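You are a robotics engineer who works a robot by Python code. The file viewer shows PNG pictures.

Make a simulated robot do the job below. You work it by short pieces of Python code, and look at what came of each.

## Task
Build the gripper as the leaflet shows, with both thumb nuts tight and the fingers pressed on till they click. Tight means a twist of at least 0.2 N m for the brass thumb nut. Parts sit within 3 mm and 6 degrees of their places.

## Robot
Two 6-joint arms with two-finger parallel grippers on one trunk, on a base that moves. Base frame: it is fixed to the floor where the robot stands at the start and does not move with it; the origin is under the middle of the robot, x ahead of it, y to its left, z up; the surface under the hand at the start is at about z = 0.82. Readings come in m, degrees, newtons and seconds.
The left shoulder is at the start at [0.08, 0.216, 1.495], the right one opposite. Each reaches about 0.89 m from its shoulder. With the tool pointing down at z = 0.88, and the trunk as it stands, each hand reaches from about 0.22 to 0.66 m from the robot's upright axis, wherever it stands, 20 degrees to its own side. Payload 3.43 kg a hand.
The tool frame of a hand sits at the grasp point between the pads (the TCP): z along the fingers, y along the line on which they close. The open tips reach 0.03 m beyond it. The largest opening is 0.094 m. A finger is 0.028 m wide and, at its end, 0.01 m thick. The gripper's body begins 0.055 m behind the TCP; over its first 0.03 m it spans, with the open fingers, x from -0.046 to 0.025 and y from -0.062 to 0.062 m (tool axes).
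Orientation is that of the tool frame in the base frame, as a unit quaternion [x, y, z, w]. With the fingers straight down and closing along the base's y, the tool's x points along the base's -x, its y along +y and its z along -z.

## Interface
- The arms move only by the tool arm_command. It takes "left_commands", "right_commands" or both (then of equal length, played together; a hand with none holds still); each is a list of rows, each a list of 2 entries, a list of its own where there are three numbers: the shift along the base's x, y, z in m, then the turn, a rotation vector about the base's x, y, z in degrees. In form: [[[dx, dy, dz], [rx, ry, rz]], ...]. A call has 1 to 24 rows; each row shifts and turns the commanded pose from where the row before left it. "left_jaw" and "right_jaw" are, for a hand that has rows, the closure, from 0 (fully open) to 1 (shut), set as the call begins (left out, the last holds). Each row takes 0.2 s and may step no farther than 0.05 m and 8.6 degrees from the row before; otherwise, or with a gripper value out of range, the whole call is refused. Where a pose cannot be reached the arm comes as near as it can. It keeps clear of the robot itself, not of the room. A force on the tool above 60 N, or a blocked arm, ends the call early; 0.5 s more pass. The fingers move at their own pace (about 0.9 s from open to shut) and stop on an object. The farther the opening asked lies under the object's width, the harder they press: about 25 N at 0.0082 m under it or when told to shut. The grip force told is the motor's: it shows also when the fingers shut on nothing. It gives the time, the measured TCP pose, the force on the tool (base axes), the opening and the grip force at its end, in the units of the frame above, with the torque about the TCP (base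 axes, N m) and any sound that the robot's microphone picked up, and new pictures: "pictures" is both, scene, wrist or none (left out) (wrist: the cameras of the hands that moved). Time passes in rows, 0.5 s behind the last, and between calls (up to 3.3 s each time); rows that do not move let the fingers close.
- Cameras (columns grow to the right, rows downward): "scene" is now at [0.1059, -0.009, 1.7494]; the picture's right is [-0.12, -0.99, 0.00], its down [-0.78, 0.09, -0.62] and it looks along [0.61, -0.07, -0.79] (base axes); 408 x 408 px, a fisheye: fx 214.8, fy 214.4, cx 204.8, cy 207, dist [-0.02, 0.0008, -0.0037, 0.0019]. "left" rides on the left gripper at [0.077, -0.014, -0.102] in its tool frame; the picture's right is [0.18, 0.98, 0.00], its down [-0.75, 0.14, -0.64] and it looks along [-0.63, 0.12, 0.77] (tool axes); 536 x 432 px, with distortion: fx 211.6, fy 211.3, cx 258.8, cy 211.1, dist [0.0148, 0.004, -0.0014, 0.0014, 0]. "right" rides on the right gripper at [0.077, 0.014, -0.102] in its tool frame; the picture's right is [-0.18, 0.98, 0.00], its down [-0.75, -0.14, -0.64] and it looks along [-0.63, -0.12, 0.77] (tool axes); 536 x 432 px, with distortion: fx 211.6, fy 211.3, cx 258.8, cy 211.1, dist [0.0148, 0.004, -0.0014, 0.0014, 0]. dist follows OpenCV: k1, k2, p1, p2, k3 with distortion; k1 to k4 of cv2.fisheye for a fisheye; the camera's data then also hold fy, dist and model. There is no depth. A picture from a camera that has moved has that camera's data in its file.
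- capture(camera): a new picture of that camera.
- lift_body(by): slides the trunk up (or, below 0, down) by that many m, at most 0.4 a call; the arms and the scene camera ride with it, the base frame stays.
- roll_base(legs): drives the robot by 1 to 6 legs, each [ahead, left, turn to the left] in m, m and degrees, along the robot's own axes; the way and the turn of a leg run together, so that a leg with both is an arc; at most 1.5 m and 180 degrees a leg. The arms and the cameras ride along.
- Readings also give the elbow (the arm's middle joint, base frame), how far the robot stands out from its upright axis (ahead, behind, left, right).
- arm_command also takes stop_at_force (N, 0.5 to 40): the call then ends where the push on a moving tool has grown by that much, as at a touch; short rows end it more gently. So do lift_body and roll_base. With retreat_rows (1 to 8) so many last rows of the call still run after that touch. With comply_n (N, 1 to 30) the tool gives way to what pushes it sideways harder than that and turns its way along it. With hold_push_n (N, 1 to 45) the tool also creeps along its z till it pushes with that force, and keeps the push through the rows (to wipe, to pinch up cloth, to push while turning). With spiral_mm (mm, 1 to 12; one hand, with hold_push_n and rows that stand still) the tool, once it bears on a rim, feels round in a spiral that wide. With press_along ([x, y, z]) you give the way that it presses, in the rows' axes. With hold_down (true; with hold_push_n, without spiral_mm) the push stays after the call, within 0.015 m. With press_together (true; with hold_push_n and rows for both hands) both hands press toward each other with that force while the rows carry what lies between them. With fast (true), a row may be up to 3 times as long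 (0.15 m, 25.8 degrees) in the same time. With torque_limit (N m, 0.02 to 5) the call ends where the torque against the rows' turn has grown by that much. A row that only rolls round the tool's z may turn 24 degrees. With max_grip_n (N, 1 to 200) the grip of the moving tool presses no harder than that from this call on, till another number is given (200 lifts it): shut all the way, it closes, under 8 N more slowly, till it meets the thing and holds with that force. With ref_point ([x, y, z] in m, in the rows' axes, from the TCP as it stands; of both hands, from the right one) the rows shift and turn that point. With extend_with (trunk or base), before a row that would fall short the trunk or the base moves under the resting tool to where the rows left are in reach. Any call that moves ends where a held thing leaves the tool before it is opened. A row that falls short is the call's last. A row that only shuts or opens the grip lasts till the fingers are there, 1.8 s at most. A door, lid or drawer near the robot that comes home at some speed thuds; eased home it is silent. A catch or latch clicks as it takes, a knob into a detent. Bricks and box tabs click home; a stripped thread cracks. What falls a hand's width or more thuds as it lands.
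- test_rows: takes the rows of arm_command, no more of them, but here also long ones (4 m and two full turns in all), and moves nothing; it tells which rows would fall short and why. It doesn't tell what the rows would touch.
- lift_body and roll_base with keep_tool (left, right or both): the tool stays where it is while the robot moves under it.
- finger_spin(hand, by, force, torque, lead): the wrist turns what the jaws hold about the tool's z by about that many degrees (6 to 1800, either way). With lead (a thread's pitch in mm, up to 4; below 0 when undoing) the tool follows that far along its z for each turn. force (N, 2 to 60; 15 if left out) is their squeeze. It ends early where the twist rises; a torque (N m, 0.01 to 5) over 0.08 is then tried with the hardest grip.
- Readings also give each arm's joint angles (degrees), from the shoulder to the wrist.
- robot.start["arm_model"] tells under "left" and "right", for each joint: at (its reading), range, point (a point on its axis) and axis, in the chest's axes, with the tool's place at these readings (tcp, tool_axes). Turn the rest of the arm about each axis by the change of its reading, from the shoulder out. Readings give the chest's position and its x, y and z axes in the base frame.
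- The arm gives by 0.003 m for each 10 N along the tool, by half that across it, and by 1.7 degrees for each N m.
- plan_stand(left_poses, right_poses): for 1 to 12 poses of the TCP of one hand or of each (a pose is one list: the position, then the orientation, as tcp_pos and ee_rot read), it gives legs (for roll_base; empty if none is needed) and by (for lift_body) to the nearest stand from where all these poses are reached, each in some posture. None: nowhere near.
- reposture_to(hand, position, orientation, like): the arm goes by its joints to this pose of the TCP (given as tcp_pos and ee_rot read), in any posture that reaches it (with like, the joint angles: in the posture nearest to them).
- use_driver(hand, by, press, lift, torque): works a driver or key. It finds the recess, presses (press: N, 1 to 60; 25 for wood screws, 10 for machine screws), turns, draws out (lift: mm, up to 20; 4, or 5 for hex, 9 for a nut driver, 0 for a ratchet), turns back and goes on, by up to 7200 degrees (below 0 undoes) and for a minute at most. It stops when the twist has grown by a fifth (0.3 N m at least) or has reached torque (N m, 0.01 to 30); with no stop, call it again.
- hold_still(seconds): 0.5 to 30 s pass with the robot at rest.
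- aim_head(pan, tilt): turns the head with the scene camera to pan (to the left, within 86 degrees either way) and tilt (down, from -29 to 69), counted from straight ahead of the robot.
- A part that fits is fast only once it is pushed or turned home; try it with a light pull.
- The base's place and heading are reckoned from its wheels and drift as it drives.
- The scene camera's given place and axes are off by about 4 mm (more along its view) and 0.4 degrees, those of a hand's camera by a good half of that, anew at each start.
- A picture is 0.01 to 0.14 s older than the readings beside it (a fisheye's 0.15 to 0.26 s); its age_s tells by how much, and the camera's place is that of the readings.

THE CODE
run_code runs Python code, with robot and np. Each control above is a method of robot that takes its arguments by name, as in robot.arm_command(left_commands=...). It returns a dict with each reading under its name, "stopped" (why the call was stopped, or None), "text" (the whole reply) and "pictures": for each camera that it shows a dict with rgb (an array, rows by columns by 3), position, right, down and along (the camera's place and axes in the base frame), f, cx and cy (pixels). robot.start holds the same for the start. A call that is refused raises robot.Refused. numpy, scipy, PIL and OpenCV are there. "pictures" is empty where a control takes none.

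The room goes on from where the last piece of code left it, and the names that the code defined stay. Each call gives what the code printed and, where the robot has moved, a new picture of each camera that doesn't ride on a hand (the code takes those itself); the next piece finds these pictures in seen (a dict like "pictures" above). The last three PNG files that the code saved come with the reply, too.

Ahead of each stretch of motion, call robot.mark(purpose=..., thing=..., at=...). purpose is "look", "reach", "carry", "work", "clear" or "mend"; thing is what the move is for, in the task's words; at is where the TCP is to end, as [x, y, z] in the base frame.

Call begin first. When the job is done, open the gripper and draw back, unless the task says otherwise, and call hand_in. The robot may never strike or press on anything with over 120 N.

Request:
begin()

```text
The code runs in /workdir/runs/start0.
clock: 0.0
left_tcp_pos: [0.5799, 0.3118, 0.9991]
left_ee_rot: [0.0, 1.0, 0.0, 0.0]
left_force: [-0.9, -0.1, -0.1]
left_ft_torque: [0.0, 0.04, 0.03]
left_opening: 0.0939
left_finger_force: 0.1
left_joint angles: [10.8, 25.8, 0.0, 74.5, 0.0, -100.3, -10.8]
left_elbow: [0.2669, 0.2514, 1.1826]
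right_tcp_pos: [0.5849, -0.2766, 1.0845]
right_ee_rot: [0.0, 1.0, 0.0, 0.0]
right_force: [-0.3, 0.0, -0.1]
right_ft_torque: [0.0, -0.02, 0.01]
right_opening: 0.0938
right_finger_force: 0.1
right_joint angles: [6.9, 28.3, 0.0, 85.8, 0.0, -114.2, -6.9]
right_elbow: [0.2829, -0.243, 1.1965]
trunk travel left (down, up): [-0.826, 0.014]
robot x, y, heading: [0.0031, -0.0005, 0.0]
stands out: [0.632, 0.332, 0.374, 0.339]
chest position: [0.0011, 0.0009, 1.4945]
chest axes: [[1.0, 0.0, -0.0003], [0.0, 1.0, 0.0], [0.0003, 0.0, 1.0]]
head pan, tilt: [-6.8, 51.9]
at 0 s; pictures: scene
```

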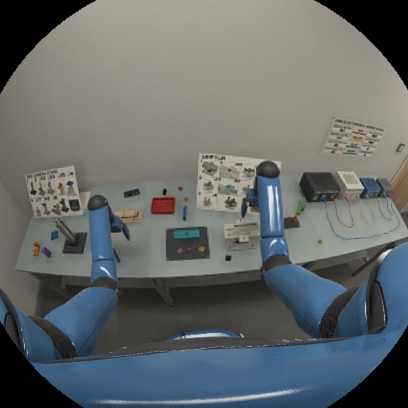

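```python
from PIL import Image
import cv2, json
print(robot.start.keys())
print(robot.start['arm_model'])
def sv(p,name,s=2,box=None):
    im=Image.fromarray(p['rgb'] if isinstance(p,dict) else p)
    if box: im=im.crop(box)
    im=im.resize((int(im.width*s),int(im.height*s)),Image.LANCZOS); im.save(name)
P={}
for c in ['scene','left','right']:
    r=robot.capture(camera=c)
    P[c]=r['pictures'][c]
    print({k:v for k,v in P[c].items() if k!='rgb'})
    sv(P[c],c+'.png',3 if c=='scene' else 2.5)
```

```text
dict_keys(['stopped', 'text', 'clock', 'left_tcp_pos', 'left_ee_rot', 'left_force', 'left_ft_torque', 'left_opening', 'left_finger_force', 'left_joint angles', 'left_elbow', 'right_tcp_pos', 'right_ee_rot', 'right_force', 'right_ft_torque', 'right_opening', 'right_finger_force', 'right_joint angles', 'right_elbow', 'trunk travel left (down, up)', 'robot x, y, heading', 'stands out', 'chest position', 'chest axes', 'head pan, tilt', 'pictures', 'arm_model'])
{'left': {'at': [10.84, 25.81, 0.0, 74.48, 0.01, -100.28, -10.84], 'range': [[-107.0, 107.0], [-66.0, 124.0], [0.0, 0.0], [2.0, 147.0], [-164.0, 164.0], [-115.0, 115.0], [-172.0, 172.0]], 'point': [[0.0796, 0.2156, 0.1021], [0.0796, 0.2156, 0.0002], [0.1261, 0.2245, -0.0976], [0.2674, 0.2516, -0.3099], [0.3721, 0.2716, -0.3281], [0.5807, 0.3116, -0.2895], [0.5808, 0.3116, -0.3595]], 'axis': [[-0.0003, 0.0, 1.0], [0.1881, -0.9822, 0.0], [0.0, 0.0, 0.0], [0.1881, -0.9822, 0.0], [-0.9663, -0.1851, -0.1788], [0.188, -0.9822, 0.0002], [-0.0003, 0.0001, 1.0]], 'slides': [False, False, False, False, False, False, False], 'tcp': [0.5808, 0.3115, -0.4945], 'tool_axes': [[-1.0, 0.0001, -0.0003], [0.0001, 1.0, -0.0001], [0.0003, -0.0001, -1.0]]}, 'right': {'at': [6.87, 28.34, 0.0, 85.82, 0.0, -114.16, -6.87], 'range': [[-107.0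, 107.0], [-66.0, 124.0], [0.0, 0.0], [2.0, 147.0], [-164.0, 164.0], [-115.0, 115.0], [-172.0, 172.0]], 'point': [[0.0796, -0.2156, 0.1021], [0.0796, -0.2156, 0.0002], [0.1309, -0.2218, -0.0955], [0.2828, -0.2401, -0.3011], [0.3899, -0.253, -0.2933], [0.5855, -0.2766, -0.2048], [0.5855, -0.2766, -0.2748]], 'axis': [[0.0003, 0.0, -1.0], [-0.1197, -0.9928, 0.0], [0.0, 0.0, 0.0], [-0.1197, -0.9928, 0.0], [0.9057, -0.1092, 0.4096], [-0.1197, -0.9928, 0.0], [0.0003, 0.0, -1.0]], 'slides': [False, False, False, False, False, False, False], 'tcp': [0.5856, -0.2766, -0.4098], 'tool_axes': [[-1.0, 0.0001, -0.0003], [0.0001, 1.0, 0.0], [0.0003, 0.0, -1.0]]}}
{'position': array([ 0.1059, -0.009 ,  1.7494]), 'right': array([-0.1185, -0.993 ,  0.    ]), 'down': array([-0.7814,  0.0932, -0.6171]), 'along': array([ 0.6127, -0.0732, -0.7869]), 'f': 214.8, 'cx': 204.8, 'cy': 207.0, 'fy': 214.4, 'dist': array([-0.02  ,  0.0008, -0.0037,  0.0019]), 'model': 'fisheye', 'age_s': 0.196}
{'position': array([0.5039, 0.2967, 1.1014]), 'right': array([-0.1834,  0.983 , -0.0013]), 'down': array([0.7545, 0.1416, 0.6408]), 'along': array([ 0.6302,  0.1165, -0.7677]), 'f': 211.6, 'cx': 258.8, 'cy': 211.1, 'fy': 211.3, 'dist': array([ 0.0148,  0.004 , -0.0014,  0.0014,  0.    ]), 'model': 'radial', 'age_s': 0.032}
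{'position': array([ 0.5105, -0.262 ,  1.187 ]), 'right': array([1.852e-01, 9.827e-01, 4.000e-04]), 'down': array([ 0.754 , -0.1424,  0.6412]), 'along': array([ 0.6302, -0.1184, -0.7673]), 'f': 211.6, 'cx': 258.8, 'cy': 211.1, 'fy': 211.3, 'dist': array([ 0.0148,  0.004 , -0.0014,  0.0014,  0.    ]), 'model': 'radial', 'age_s': 0.021}
at 0 s; pictures: scene.png, left.png, right.png
```

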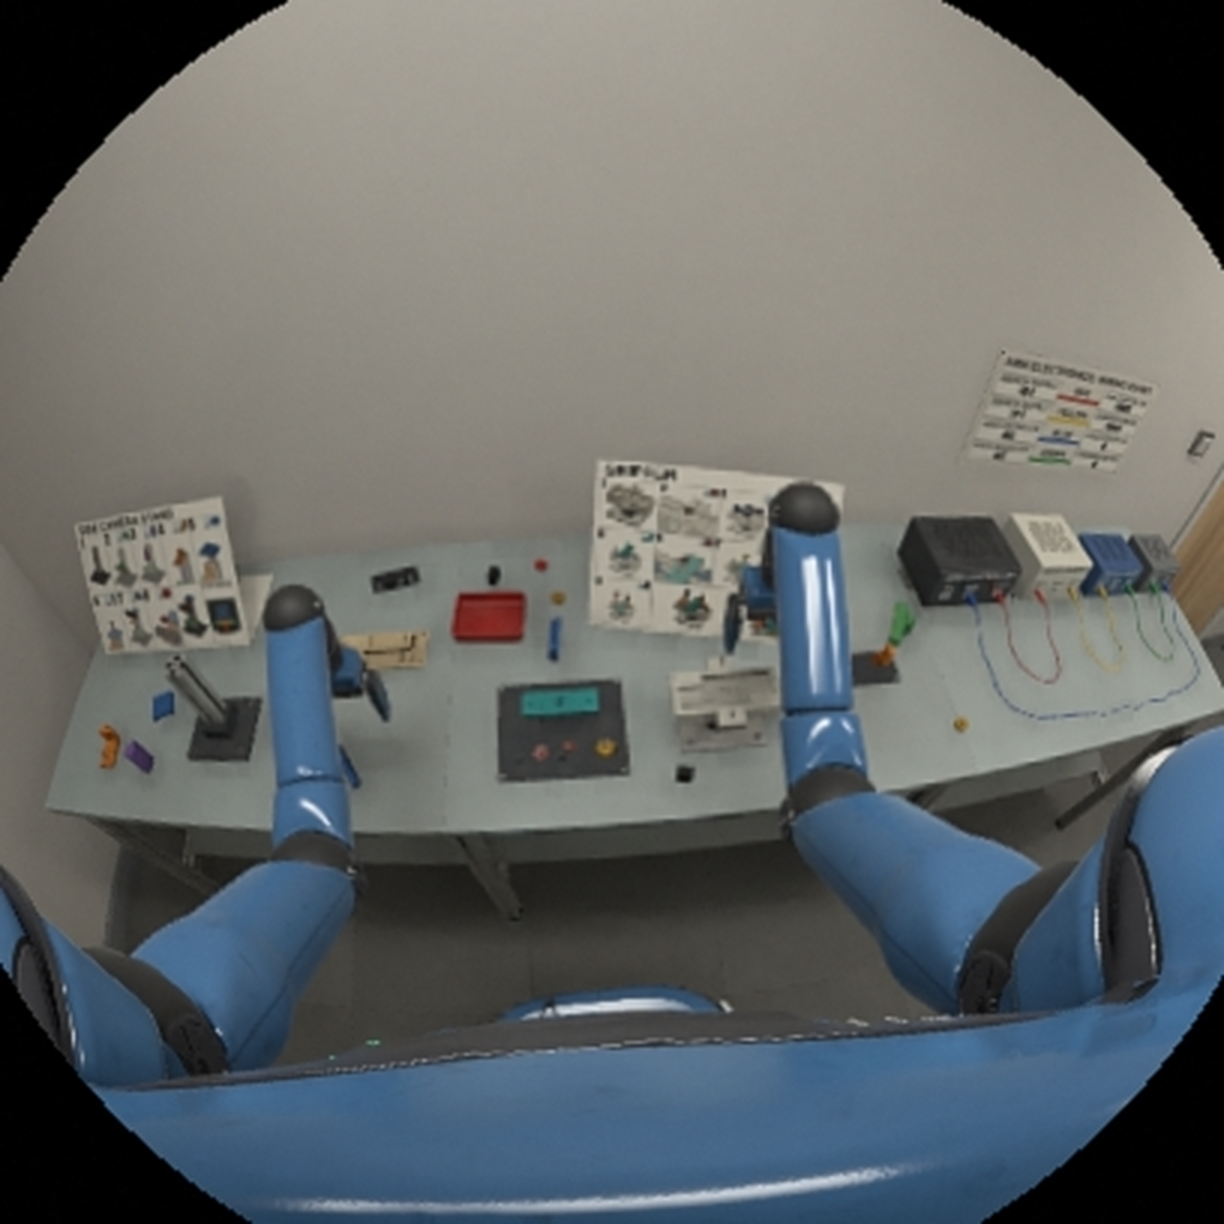

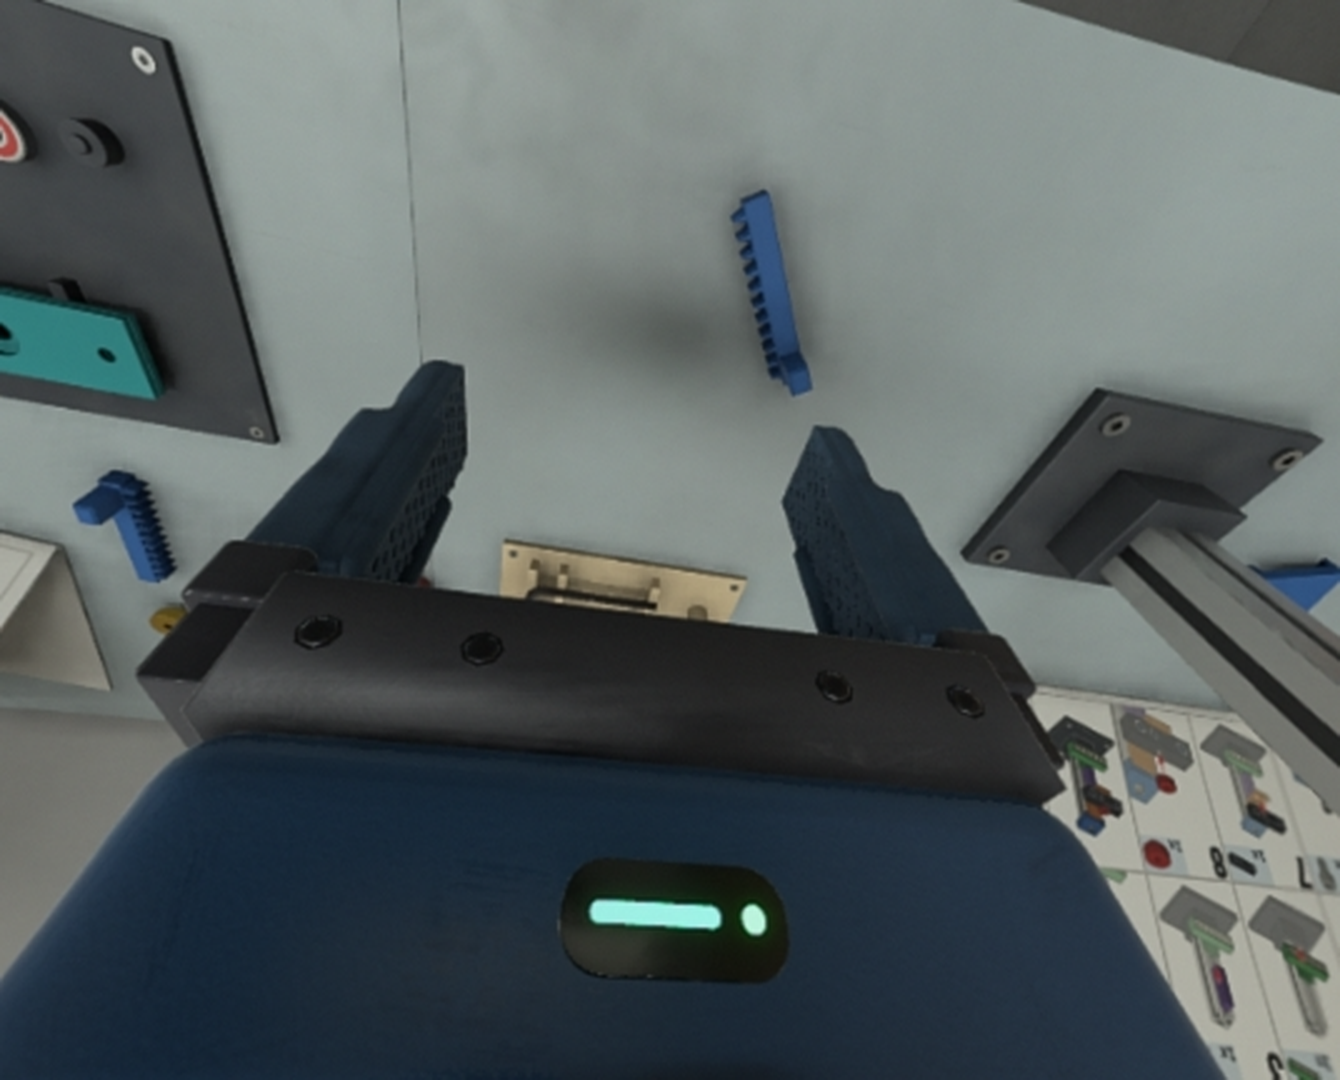

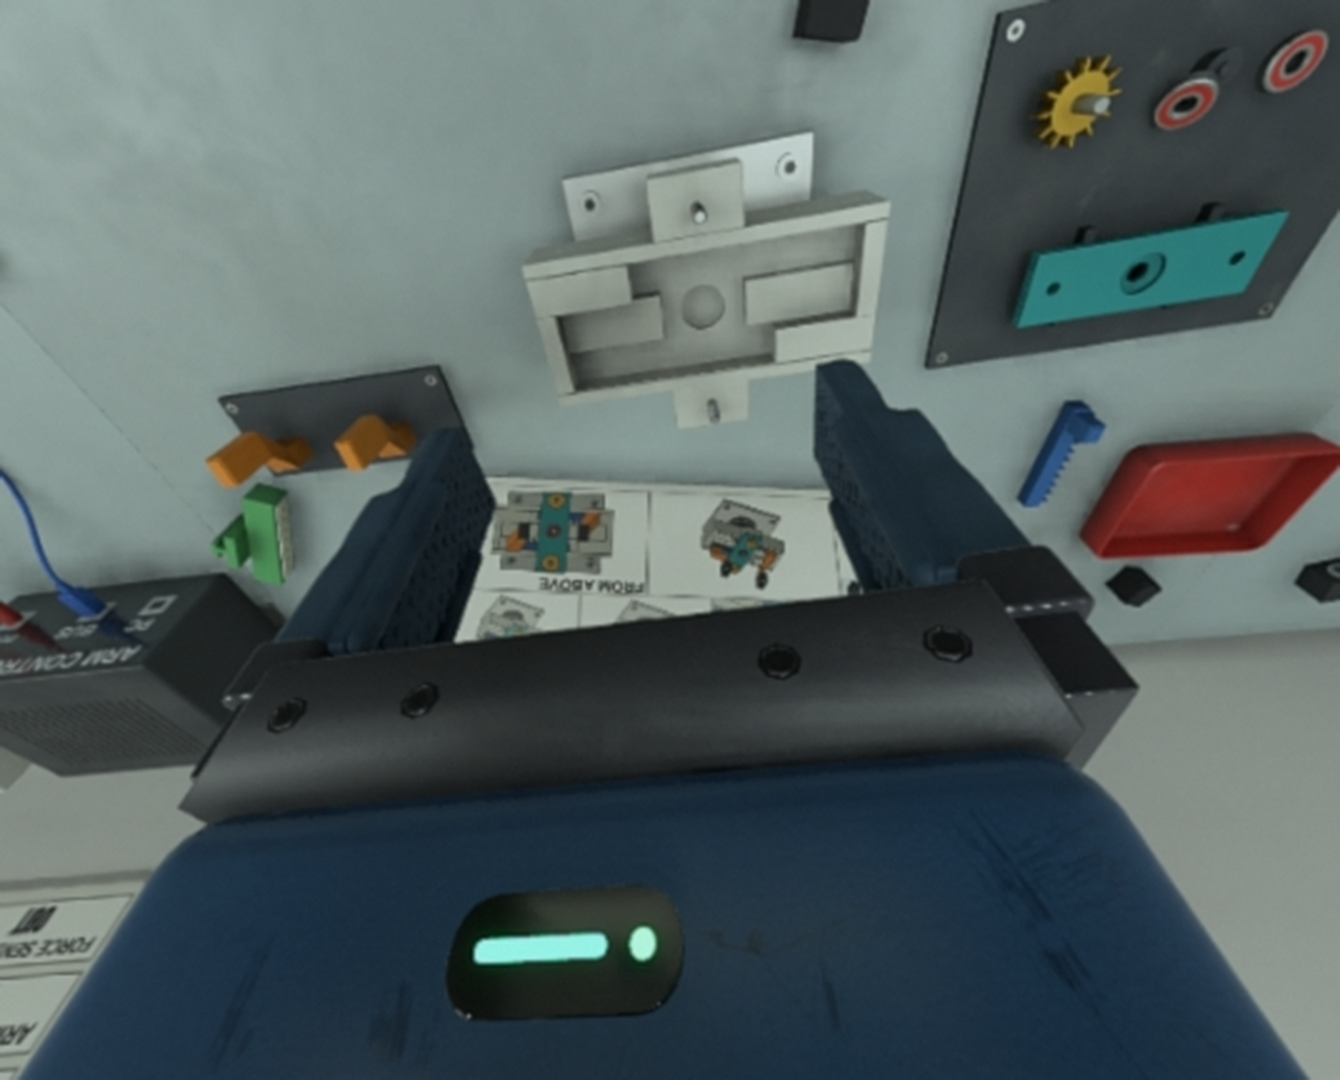

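```python
from scipy.spatial.transform import Rotation as Rot
def KD(p):
    return np.array([[p['f'],0,p['cx']],[0,p['fy'],p['cy']],[0,0,1.]]), np.array(p['dist'],float)
def Rc(p):
    R=np.array([p['right'],p['down'],p['along']],float).T
    u,s,vt=np.linalg.svd(R); return u@vt
def proj(p,X):
    X=np.atleast_2d(np.array(X,float)); K,D=KD(p)
    Xc=(X-p['position'])@Rc(p)
    if p['model']=='fisheye':
        uv,_=cv2.fisheye.projectPoints(Xc.reshape(-1,1,3),np.zeros(3),np.zeros(3),K,D)
        return uv.reshape(-1,2)
    x=Xc[:,0]/Xc[:,2]; y=Xc[:,1]/Xc[:,2]; r2=x*x+y*y
    k1,k2,p1,p2,k3=D
    rad=1+k1*r2+k2*r2*r2+k3*r2**3
    xd=x*rad+2*p1*x*y+p2*(r2+2*x*x); yd=y*rad+p1*(r2+2*y*y)+2*p2*x*y
    uv=np.c_[xd*K[0,0]+K[0,2],yd*K[1,1]+K[1,2]]
    uv[Xc[:,2]<=0]=-1e4
    return uv
def ray(p,uv):
    K,D=KD(p); uv=np.array(uv,float).reshape(-1,1,2)
    if p['model']=='fisheye': n=cv2.fisheye.undistortPoints(uv,K,D)
    else: n=cv2.undistortPoints(uv,K,D)
    n=n.reshape(-1,2); d=np.c_[n,np.ones(len(n))]@Rc(p).T
    return d/np.linalg.norm(d,axis=1,keepdims=True)
def onz(p,uv,z):
    d=ray(p,uv); t=(z-p['position'][2])/d[:,2]
    return (p['position']+d*t[:,None]).squeeze()
def tri(obs):
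    A=np.zeros((3,3));b=np.zeros(3)
    for p,uv in obs:
        d=ray(p,uv)[0]; M=np.eye(3)-np.outer(d,d); A+=M; b+=M@p['position']
    X=np.linalg.solve(A,b)
    return X,[np.round(proj(p,X)[0]-np.array(uv),2) for p,uv in obs]
def cap(c,n=6):
    acc=None
    for i in range(n):
        p=robot.capture(camera=c)['pictures'][c]
        acc=p['rgb'].astype(float) if acc is None else acc+p['rgb']
    p=dict(p); p['rgb']=np.clip(acc/n+.5,0,255).astype(np.uint8); return p
def ortho(p,xr,yr,z,res=0.0005,grid=0.02,name=None,gain=1.0):
    # picture up = +x, picture left = +y
    xs=np.arange(xr[1],xr[0],-res); ys=np.arange(yr[1],yr[0],-res)
    Y,X=np.meshgrid(ys,xs)
    uv=proj(p,np.c_[X.ravel(),Y.ravel(),np.full(X.size,z)]).astype(np.float32)
    im=cv2.remap(p['rgb'],uv[:,0].reshape(X.shape),uv[:,1].reshape(X.shape),cv2.INTER_CUBIC)
    im=np.clip(im.astype(float)*gain,0,255).astype(np.uint8)
    if grid:
        ov=im.copy()
        for x in np.arange(np.ceil(xr[0]/grid)*grid,xr[1],grid):
            r=int(round((xr[1]-x)/res)); cv2.line(ov,(0,r),(im.shape[1],r),(255,255,0),1)
        for y in np.arange(np.ceil(yr[0]/grid)*grid,yr[1],grid):
            c=int(round((yr[1]-y)/res)); cv2.line(ov,(c,0),(c,im.shape[0]),(255,255,0),1)
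        im=cv2.addWeighted(im,.75,ov,.25,0)
        for x in np.arange(np.ceil(xr[0]/grid)*grid,xr[1],grid):
            r=int(round((xr[1]-x)/res)); cv2.putText(im,'%.3f'%x,(0,r-2),0,.35,(255,0,255),1)
        for y in np.arange(np.ceil(yr[0]/grid)*grid,yr[1],grid):
            c=int(round((yr[1]-y)/res)); cv2.putText(im,'%.3f'%y,(c+1,10),0,.35,(255,0,255),1)
    if name: Image.fromarray(im).save(name)
    return im
S0=cap('scene',12); R0=cap('right'); L0=cap('left')
sv(S0,'a.png',10,(190,145,290,220))
sv(S0,'b.png',6,(105,175,335,275))
ortho(R0,(0.38,0.85),(-0.6,0.2),0.82,res=0.0006,grid=0.05,name='c.png')
for uv in [(197,208),(255,213),(228,258),(320,241),(186,199),(180,188),(164,191),(185,213),(116,255)]:
    print(uv,onz(S0,uv,0.82))
```

```text
(197, 208) [ 0.82770275 -0.05213025  0.82      ]
(255, 213) [ 0.75532935 -0.36390351  0.82      ]
(228, 258) [ 0.51155106 -0.16798916  0.82      ]
(320, 241) [ 0.52150257 -0.68977604  0.82      ]
(186, 199) [0.89969876 0.00381964 0.82      ]
(180, 188) [0.99015661 0.03421114 0.82      ]
(164, 191) [0.97825758 0.13064157 0.82      ]
(185, 213) [0.80128539 0.01560042 0.82      ]
(116, 255) [0.57791115 0.38328579 0.82      ]
at 0 s; pictures: a.png, b.png, c.png
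```

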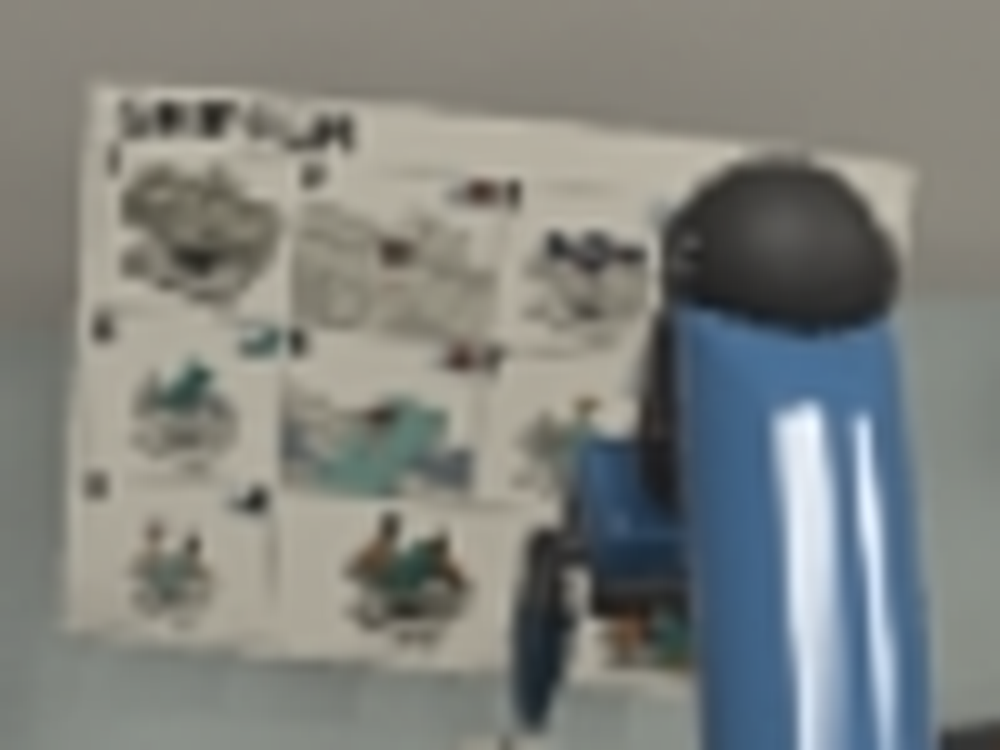

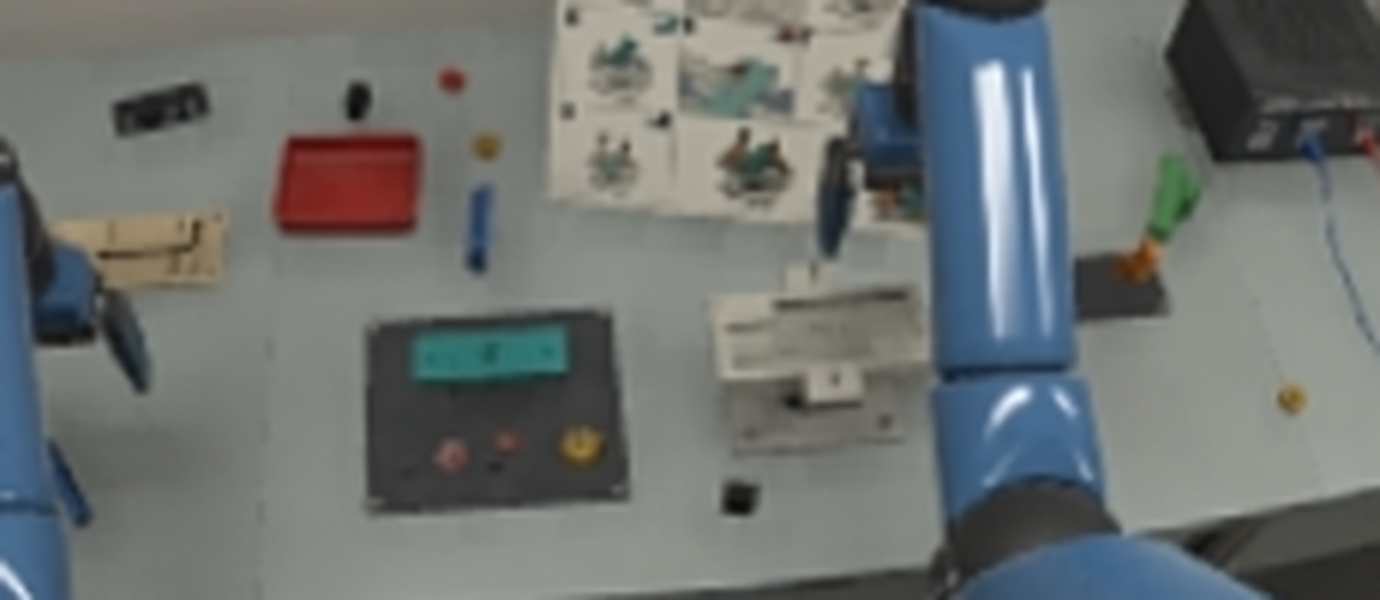

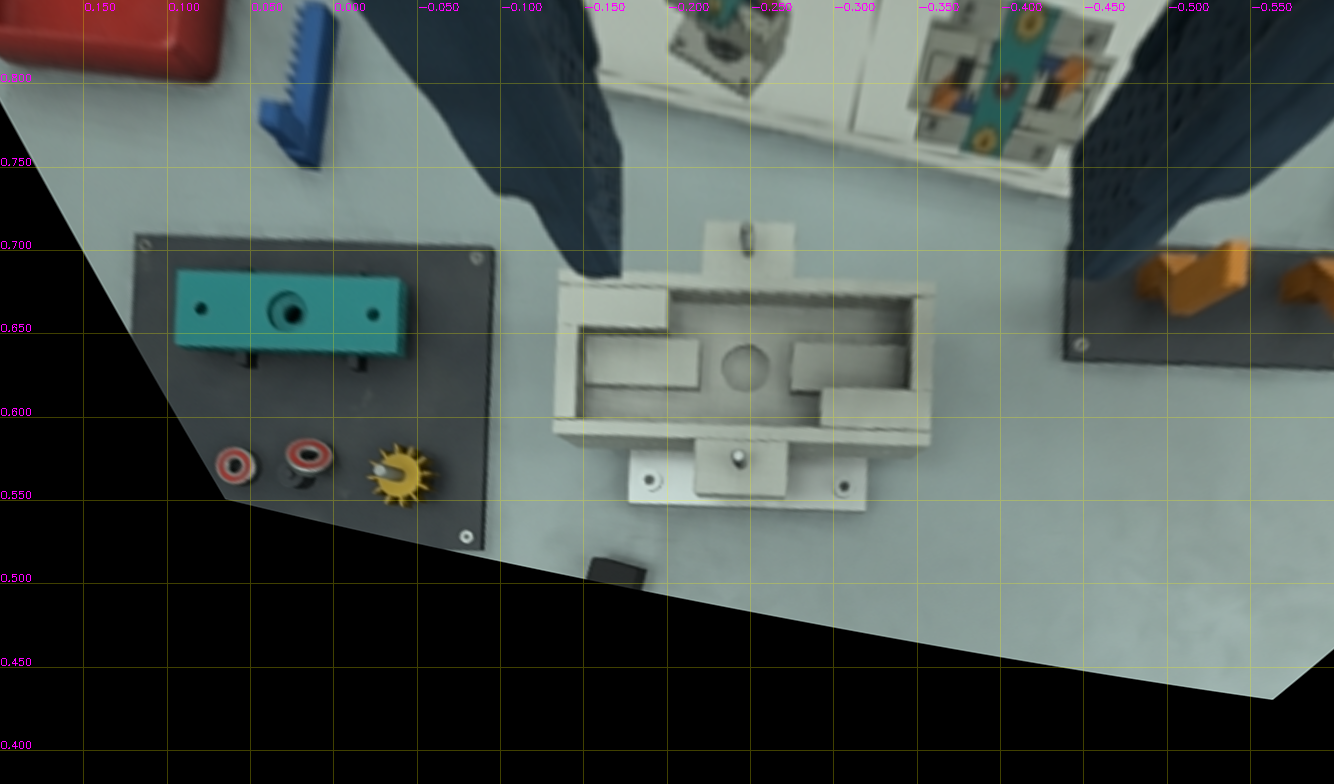

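```python
print(tri([(S0,(190+40.3-.5,145+57-.5)),(R0,(745/2.5-.5,547/2.5-.5))]))
print('gear',tri([(S0,(105+581/6-.5,175+445/6-.5)),(R0,(1078/2.5-.5,102/2.5-.5))]))
print('plate corner',tri([(S0,(105+611/6-.5,175+309/6-.5)),(R0,(927/2.5-.5,367/2.5-.5))]))
print('teal centre',tri([(S0,(105+491/6-.5,175+354/6-.5)),(R0,(1143/2.5-.5,272/2.5-.5))]))
print('teal hole',tri([(L0,(107/2.5-.5,354/2.5-.5)),(R0,(1237/2.5-.5,258/2.5-.5))]))
print('screw',tri([(L0,(257/2.5-.5,432/2.5-.5)),(R0,(1266/2.5-.5,309/2.5-.5))]))
print('housing corner',tri([(S0,(105+719/6-.5,175+378/6-.5)),(R0,(889/2.5-.5,201/2.5-.5))]))
from scipy.optimize import least_squares
def f(v):
    x,y,yaw,tilt,W,H=v
    e=np.array([-np.sin(yaw),-np.cos(yaw),0]); n=np.array([np.cos(yaw),-np.sin(yaw),0]); u=n*np.cos(tilt)+np.array([0,0,np.sin(tilt)])
    O=np.array([x,y,0.823])
    r=(proj(S0,[O,O+H*u,O+H*u+W*e])-np.array([[196,207.5],[198.5,152.8],[281,161]])).ravel()
    return np.r_[r,(yaw-np.radians(13.5))*100,(W/H-1.414)*5]
s=least_squares(f,[.83,-.05,.23,1,.45,.3]); print(s.x,np.degrees(s.x[2:4]),s.fun)
print(robot.start['text'])
```

```text
(array([ 0.83831397, -0.23576745,  0.83485108]), [array([-0.05,  0.26]), array([-0.09,  0.66])])
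gear (array([ 0.56421685, -0.04914843,  0.83881655]), [array([0.4 , 0.61]), array([1.25, 2.55])])
plate corner (array([ 0.70797274, -0.08963954,  0.81071163]), [array([0.14, 0.44]), array([0.38, 1.27])])
teal centre (array([0.65803484, 0.01625078, 0.83671773]), [array([0.18, 0.54]), array([0.48, 1.83])])
teal hole (array([0.65400418, 0.05562482, 0.84559614]), [array([0.03, 0.17]), array([ 0.  , -0.14])])
screw (array([0.69723764, 0.10270386, 0.83010491]), [array([0.01, 0.21]), array([-0.02, -0.19])])
housing corner (array([ 0.57675847, -0.15759151,  0.89937805]), [array([0.59, 0.77]), array([2.18, 3.26])])
[ 0.82956796 -0.04673348  0.23551852  1.07282729  0.42189285  0.30113266] [13.49421719 61.4684761 ] [-0.02898428 -0.01029793  0.02157542  0.0064662   0.00541431  0.00325157
 -0.01009291 -0.06490036]
clock: 0.0
left_tcp_pos: [0.5799, 0.3118, 0.9991]
left_ee_rot: [0.0, 1.0, 0.0, 0.0]
left_force: [-0.9, -0.1, -0.1]
left_ft_torque: [0.0, 0.04, 0.03]
left_opening: 0.0939
left_finger_force: 0.1
left_joint angles: [10.8, 25.8, 0.0, 74.5, 0.0, -100.3, -10.8]
left_elbow: [0.2669, 0.2514, 1.1826]
right_tcp_pos: [0.5849, -0.2766, 1.0845]
right_ee_rot: [0.0, 1.0, 0.0, 0.0]
right_force: [-0.3, 0.0, -0.1]
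right_ft_torque: [0.0, -0.02, 0.01]
right_opening: 0.0938
right_finger_force: 0.1
right_joint angles: [6.9, 28.3, 0.0, 85.8, 0.0, -114.2, -6.9]
right_elbow: [0.2829, -0.243, 1.1965]
trunk travel left (down, up): [-0.826, 0.014]
robot x, y, heading: [0.0031, -0.0005, 0.0]
stands out: [0.632, 0.332, 0.374, 0.339]
chest position: [0.0011, 0.0009, 1.4945]
chest axes: [[1.0, 0.0, -0.0003], [0.0, 1.0, 0.0], [0.0003, 0.0, 1.0]]
head pan, tilt: [-6.8, 51.9]
at 0 s; pictures: none, as the robot has not moved
```

```python
ST=dict(robot.start)
RD=Rot.from_quat([0,1,0,0])
def ori(yaw=0,pitch=0,roll=0):
    # pitch>0 tips the fingers ahead (of the yawed hand)
    return Rot.from_euler('z',yaw,degrees=True)*Rot.from_euler('y',-pitch,degrees=True)*Rot.from_euler('x',roll,degrees=True)*RD
def upd(r):
    ST.update({k:v for k,v in r.items()}); return r
def pos(h): return np.array(ST[h+'_tcp_pos'],float)
def rot(h): return Rot.from_quat(ST[h+'_ee_rot'])
def show(h,r=None):
    e=(rot(h)*RD.inv()).as_euler('ZYX',degrees=True)
    print(h,'t',ST['clock'],'p',pos(h),'ypr',np.round(e,2),'F',ST[h+'_force'],'T',ST[h+'_ft_torque'],'open',ST[h+'_opening'],'grip',ST[h+'_finger_force'],'q',ST[h+'_joint angles'],'stopped',ST['stopped'])
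    if r is not None:
        base=set(robot.start.keys())
        ex={k:v for k,v in r.items() if k not in base}
        if ex: print('   extra',ex)
CAMT={}
for h,p in (('left',L0),('right',R0)):
    Rt=rot(h).as_matrix(); CAMT[h]=(Rt.T@(p['position']-pos(h)),Rt.T@Rc(p))
def virt(h,p,R):
    c=dict(L0 if h=='left' else R0); Rm=R.as_matrix()
    c['position']=np.array(p)+Rm@CAMT[h][0]; M=Rm@CAMT[h][1]
    c['right'],c['down'],c['along']=M[:,0],M[:,1],M[:,2]; return c
from scipy.spatial.transform import Slerp
def path(h,wps,v=0.04,w=7.5,n=None,blend=0.03,start=None):
    """wps: list of (pos, Rot or None). rounded corners, eased ends"""
    p0,r0=(pos(h),rot(h)) if start is None else start
    ps=[p0]; rs=[r0]
    for p,r in wps:
        ps.append(np.array(p,float)); rs.append(rs[-1] if r is None else r)
    seg=[max(np.linalg.norm(ps[i+1]-ps[i])/v,np.degrees((rs[i+1]*rs[i].inv()).magnitude())/w,1e-3) for i in range(len(ps)-1)]
    T=np.r_[0,np.cumsum(seg)]
    sl=Slerp(T,Rot.concatenate(rs)); PP=np.array(ps)
    lin=lambda t: np.array([np.interp(t,T,PP[:,k]) for k in range(3)])
    def at(t):
        for i in range(1,len(T)-1):
            b=min(blend/v,seg[i-1]/2,seg[i]/2)
            if b>1e-6 and abs(t-T[i])<b:
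                u=(t-T[i]+b)/(2*b); return (1-u)**2*lin(T[i]-b)+2*u*(1-u)*PP[i]+u*u*lin(T[i]+b)
        return lin(t)
    if n is None: n=int(np.ceil(T[-1]+ (1.2 if T[-1]>1 else 0)))
    n=max(n,1)
    wt=np.ones(n)
    if n>=3: wt[0]=.5; wt[-1]=.35
    ts=np.cumsum(wt)/wt.sum()*T[-1]; ts[-1]=T[-1]
    rows=[];pp,rr=ps[0],rs[0]
    for t in ts:
        t=min(t,T[-1]); p=at(t); r=sl(t)
        rows.append([(p-pp).tolist(),np.degrees((r*rr.inv()).as_rotvec()).tolist()]); pp,rr=p,r
    return rows
Z=[[0,0,0],[0,0,0]]
def cmd(h,rows,jaw=None,quiet=False,**k):
    a={h+'_commands':rows}
    if jaw is not None: a[h+'_jaw']=float(jaw)
    r=upd(robot.arm_command(**a,**k))
    if not quiet: show(h,r)
    return r
def go(h,wps,jaw=None,v=0.04,w=7.5,blend=0.03,n=None,**k):
    rows=path(h,wps,v,w,blend=blend,n=n)
    for i in range(0,len(rows),24):
        r=cmd(h,rows[i:i+24],jaw,**k)
        if r['stopped']: break
    return r
def J(wd): return float(np.clip(1-wd/0.094,0,1))
def test(h,wps,**k):
    r=robot.test_rows(**{h+'_commands':path(h,wps,**k)[:24]}); print(r['text'])
x,y,yaw,tilt,W,H=s.x
LE=np.array([-np.sin(yaw),-np.cos(yaw),0]); n_=np.array([np.cos(yaw),-np.sin(yaw),0]); LU=n_*np.cos(tilt)+np.array([0,0,np.sin(tilt)]); LO=np.array([x,y,.823]); LN=np.cross(LE,LU)
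print(LN)
for p,R in [((0.725,-0.25,1.06),ori(-13,50)),((0.74,-0.25,1.04),ori(-10,60)),((0.76,-0.26,1.05),ori(-10,60)),((0.76,-0.26,1.08),ori(-10,50)),((0.76,-0.26,1.08),ori(-10,55)),((0.75,-0.26,1.10),ori(-10,45))]:
    c=virt('right',p,R)
    print(p,'dist',round((np.array(p)-LO)@LN,3))
    print(np.round(proj(c,[LO+a*W*LE+b*H*LU for b in (1,.6,.3,0) for a in (0,.5,1)])).reshape(4,6))
```

```text
[-0.85430062  0.20500824  0.47764221]
(0.725, -0.25, 1.06) dist 0.161
[[ 434.  202.  282.  222.  154.  240.]
 [ 457.  106.  271.  142.  117.  169.]
 [ 487.   -5.  258.   53.   77.   93.]
 [ 551. -208.  238.  -84.   15.  -21.]]
(0.74, -0.25, 1.04) dist 0.138
[[ 421.  193.  273.  215.  137.  236.]
 [ 458.   98.  260.  135.   85.  165.]
 [ 514.  -35.  245.   30.   16.   74.]
 [ 689. -401.  213. -188. -139. -120.]]
(0.76, -0.26, 1.05) dist 0.124
[[ 437.  186.  276.  211.  130.  233.]
 [ 485.   77.  263.  120.   69.  154.]
 [ 568.  -94.  246.   -6.  -17.   44.]
 [ 968. -810.  205. -327. -261. -242.]]
(0.76, -0.26, 1.08) dist 0.138
[[ 439.  186.  275.  210.  127.  231.]
 [ 470.   75.  263.  114.   79.  144.]
 [ 515.  -66.  248.    0.   22.   42.]
 [ 633. -381.  223. -204.  -90. -142.]]
(0.76, -0.26, 1.08) dist 0.138
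[[ 437.  175.  274.  200.  126.  222.]
 [ 478.   59.  261.  101.   70.  134.]
 [ 542. -108.  244.  -26.   -4.   22.]
 [ 779. -631.  209. -307. -182. -230.]]
(0.75, -0.26, 1.1) dist 0.157
[[ 434.  184.  276.  206.  133.  226.]
 [ 455.   79.  265.  113.   95.  140.]
 [ 482.  -39.  252.   13.   54.   49.]
 [ 535. -241.  234. -138.  -13.  -89.]]
at 0 s; pictures: none, as the robot has not moved
```

```python
tg=(0.755,-0.26,1.035); R=ori(-10,68)
c=virt('right',tg,R)
print(np.round(proj(c,[LO+a*W*LE+b*H*LU for b in (1,.6,.3,0) for a in (0,.5,1)])).reshape(4,6),(np.array(tg)-LO)@LN)
t=robot.test_rows(right_commands=path('right',[(tg,R)])); print(t)
```

```text
[[  431.   178.   275.   203.   134.   227.]
 [  490.    73.   264.   119.    67.   155.]
 [  606.  -118.   246.   -12.   -38.    46.]
 [ 1689. -1720.   187.  -471.  -466.  -363.]] 0.1212422054980711
{'stopped': None, 'text': 'every row is in reach', 'every row is in reach': '', 'pictures': {}}
at 0 s; pictures: scene
```

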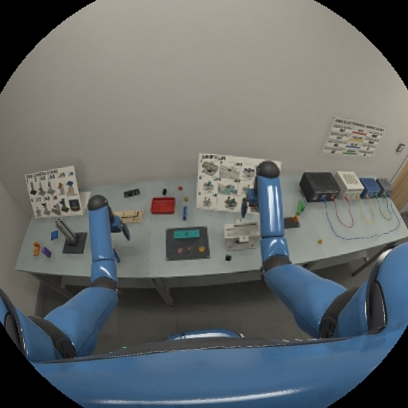

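```python
robot.mark(purpose='look',thing='leaflet',at=list(tg))
go('right',[(tg,R)])
R1=cap('right',10); S1=cap('scene',10)
def leaf(p,a=(0,1),b=(0,1),res=0.0003,name=None):
    A,B=np.meshgrid(np.arange(a[0]*W,a[1]*W,res),np.arange(b[1]*H,b[0]*H,-res))
    X=LO+A.ravel()[:,None]*LE+B.ravel()[:,None]*LU
    uv=proj(p,X).astype(np.float32)
    im=cv2.remap(p['rgb'],uv[:,0].reshape(A.shape),uv[:,1].reshape(A.shape),cv2.INTER_LANCZOS4)
    if name: Image.fromarray(im).save(name)
    return im
sv(R1['rgb'][::-1,::-1].copy(),'a.png',2.5)
leaf(R1,(-.05,1.05),(0.15,1.05),name='b.png')
sv(S1,'c.png',6,(105,150,335,275))
```

```text
right t 2.7 p [ 0.7583 -0.2604  1.0354] ypr [-10.63 -67.86   0.79] F [-0.4, 0.1, -0.2] T [0.0, 0.0, 0.01] open 0.0938 grip 0.1 q [1.4, 23.4, 0.0, 61.7, -24.9, -19.0, 27.2] stopped None
   extra {"right joints allow a turn about the tool's z of": [140.0, -200.0]}
at 3 s; pictures: scene, a.png, b.png, c.png
```

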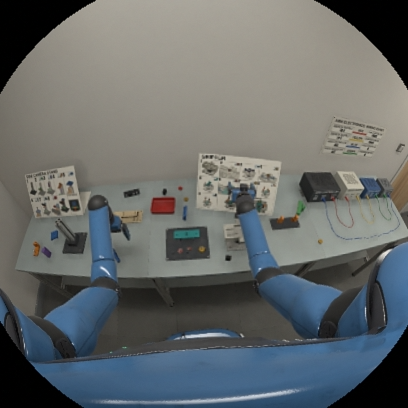

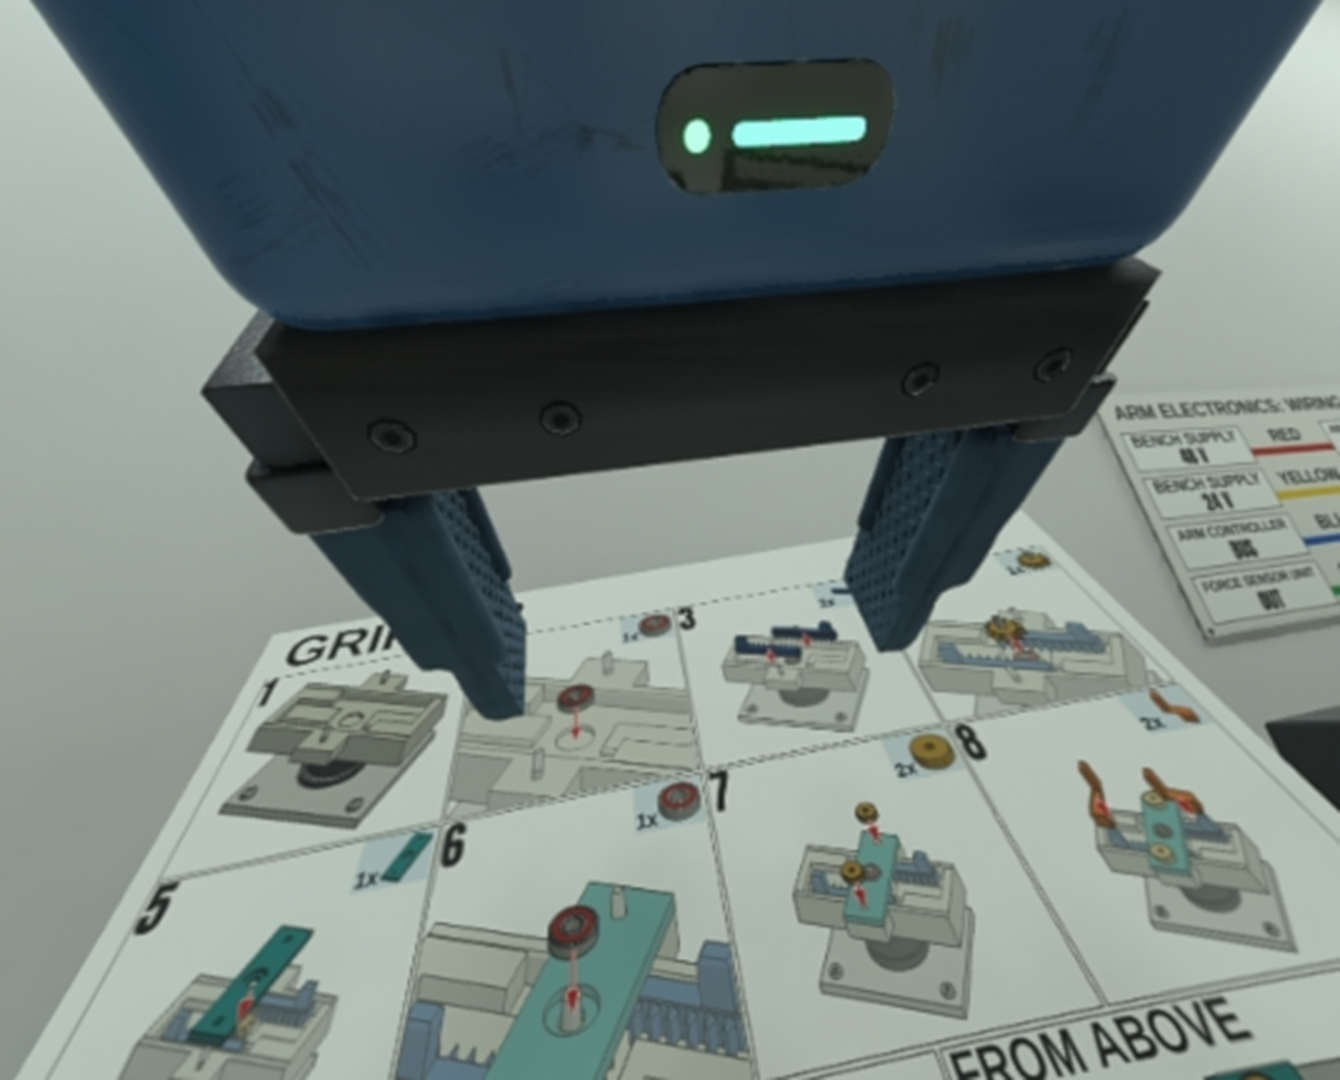

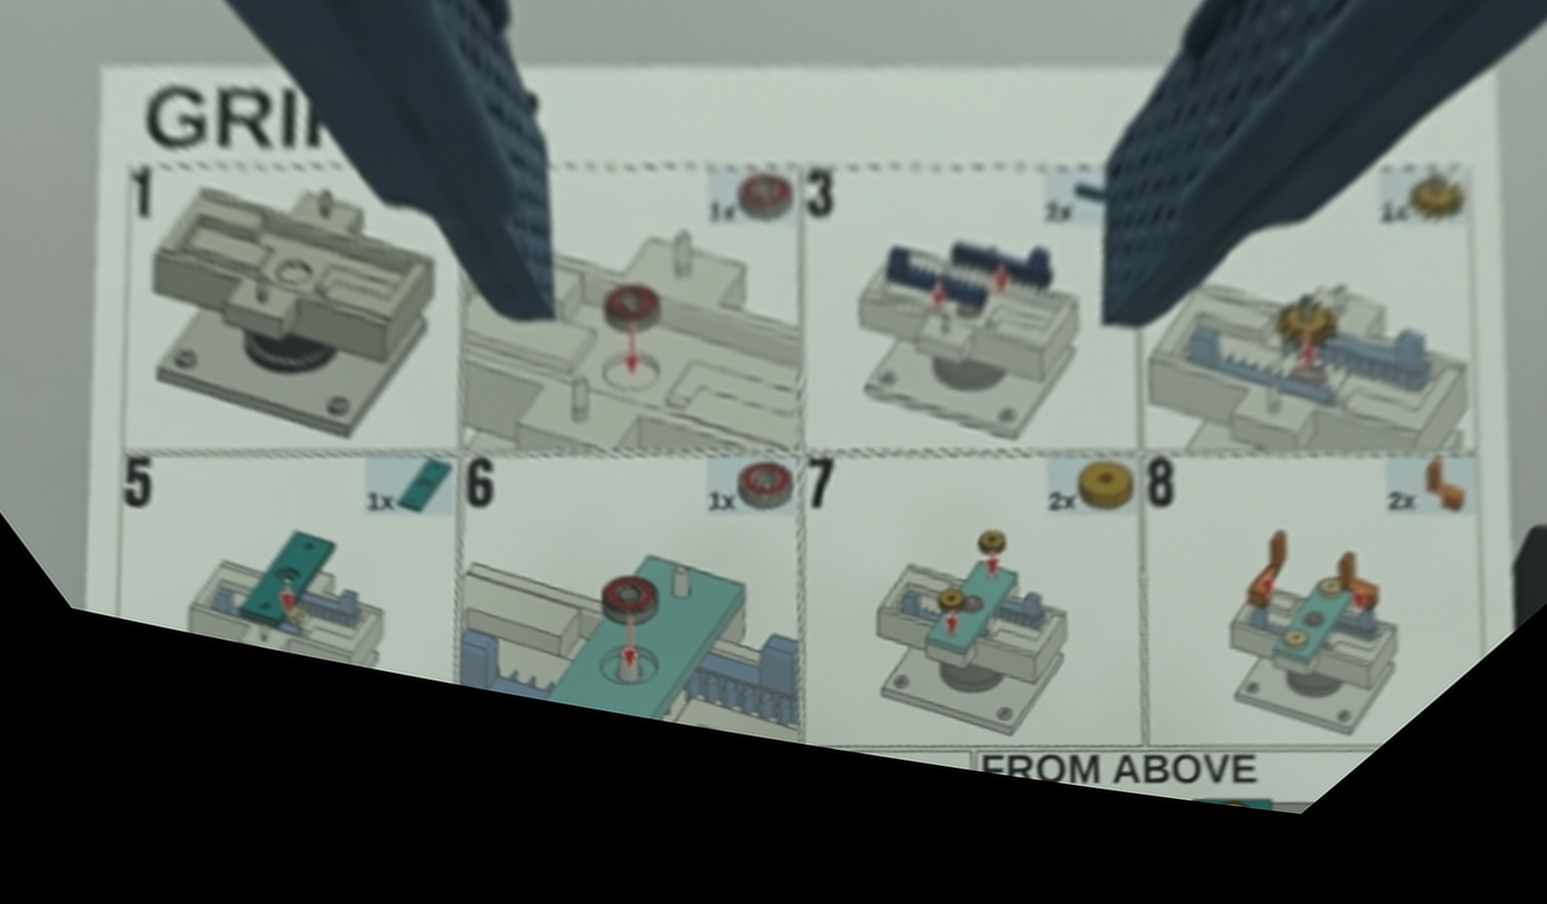

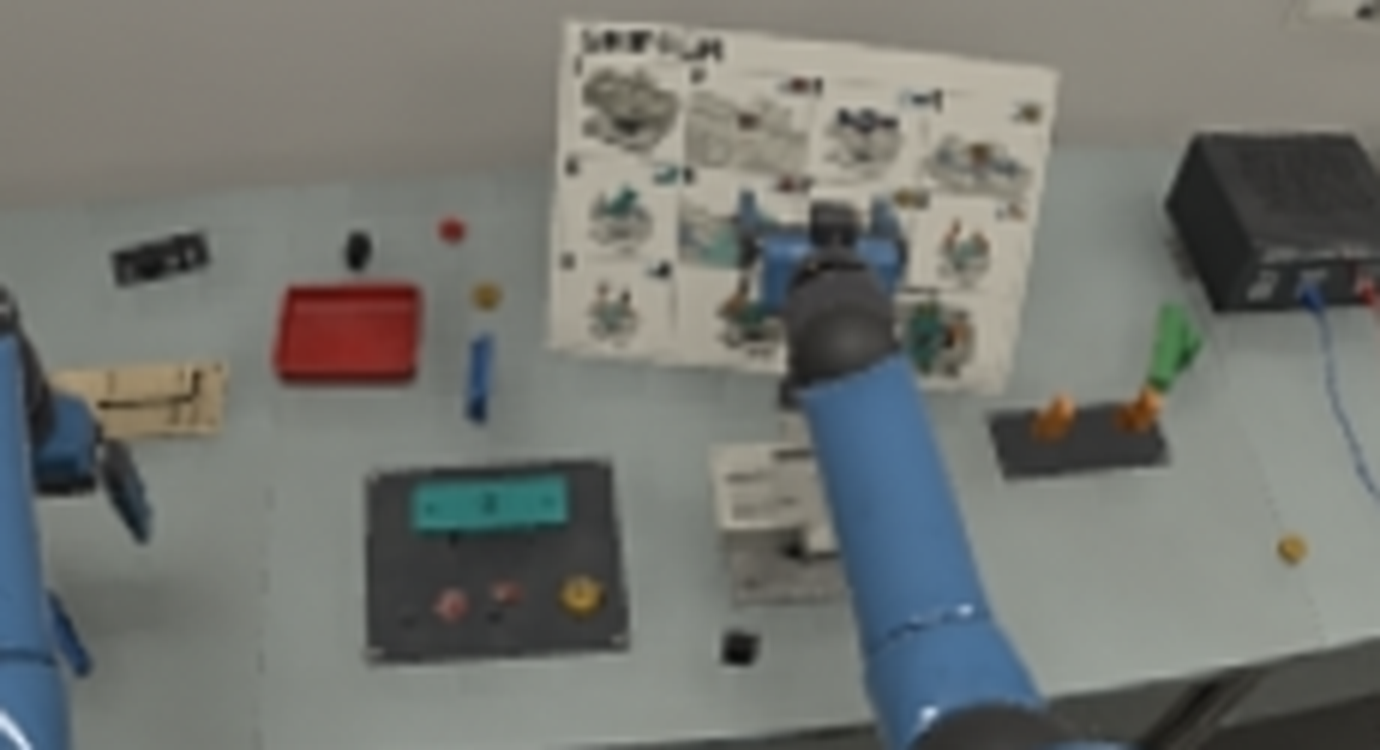

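```python
leaf(R1,(0.48,1.02),(0.28,0.92),res=0.00016,name='a.png')
for p,R in [((0.73,-0.24,0.97),ori(-10,45)),((0.72,-0.24,0.98),ori(-10,40)),((0.73,-0.24,0.97),ori(-4,40)),((0.74,-0.24,0.97),ori(-4,35)),((0.74,-0.24,0.98),ori(-4,40))]:
    c=virt('right',p,R)
    print(p,'dist',round((np.array(p)-LO)@LN,3),c['position'])
    print(np.round(proj(c,[LO+a*W*LE+b*H*LU for b in (.32,0.03) for a in (0,.5,1)])).reshape(2,6))
```

```text
(0.73, -0.24, 0.97) dist 0.116 [ 0.60934843 -0.20390064  0.9898697 ]
[[465. 122. 257. 156.  74. 183.]
 [493.   7. 243.  59.  26.  95.]]
(0.72, -0.24, 0.98) dist 0.129 [ 0.60152264 -0.20428402  1.01069616]
[[454. 130. 261. 160.  88. 185.]
 [470.  30. 249.  73.  54. 104.]]
(0.73, -0.24, 0.97) dist 0.116 [ 0.60843834 -0.21686393  1.00069616]
[[435. 146. 250. 166.  50. 186.]
 [451.  54. 240.  75.   9.  91.]]
(0.74, -0.24, 0.97) dist 0.107 [ 0.62157362 -0.21708317  1.011289  ]
[[440. 153. 249. 171.  44. 189.]
 [451.  62. 240.  80.  11.  94.]]
(0.74, -0.24, 0.98) dist 0.112 [ 0.61843834 -0.21686393  1.01069616]
[[438. 133. 246. 154.  39. 174.]
 [456.  35. 236.  57.  -7.  72.]]
at 3 s; pictures: a.png
```

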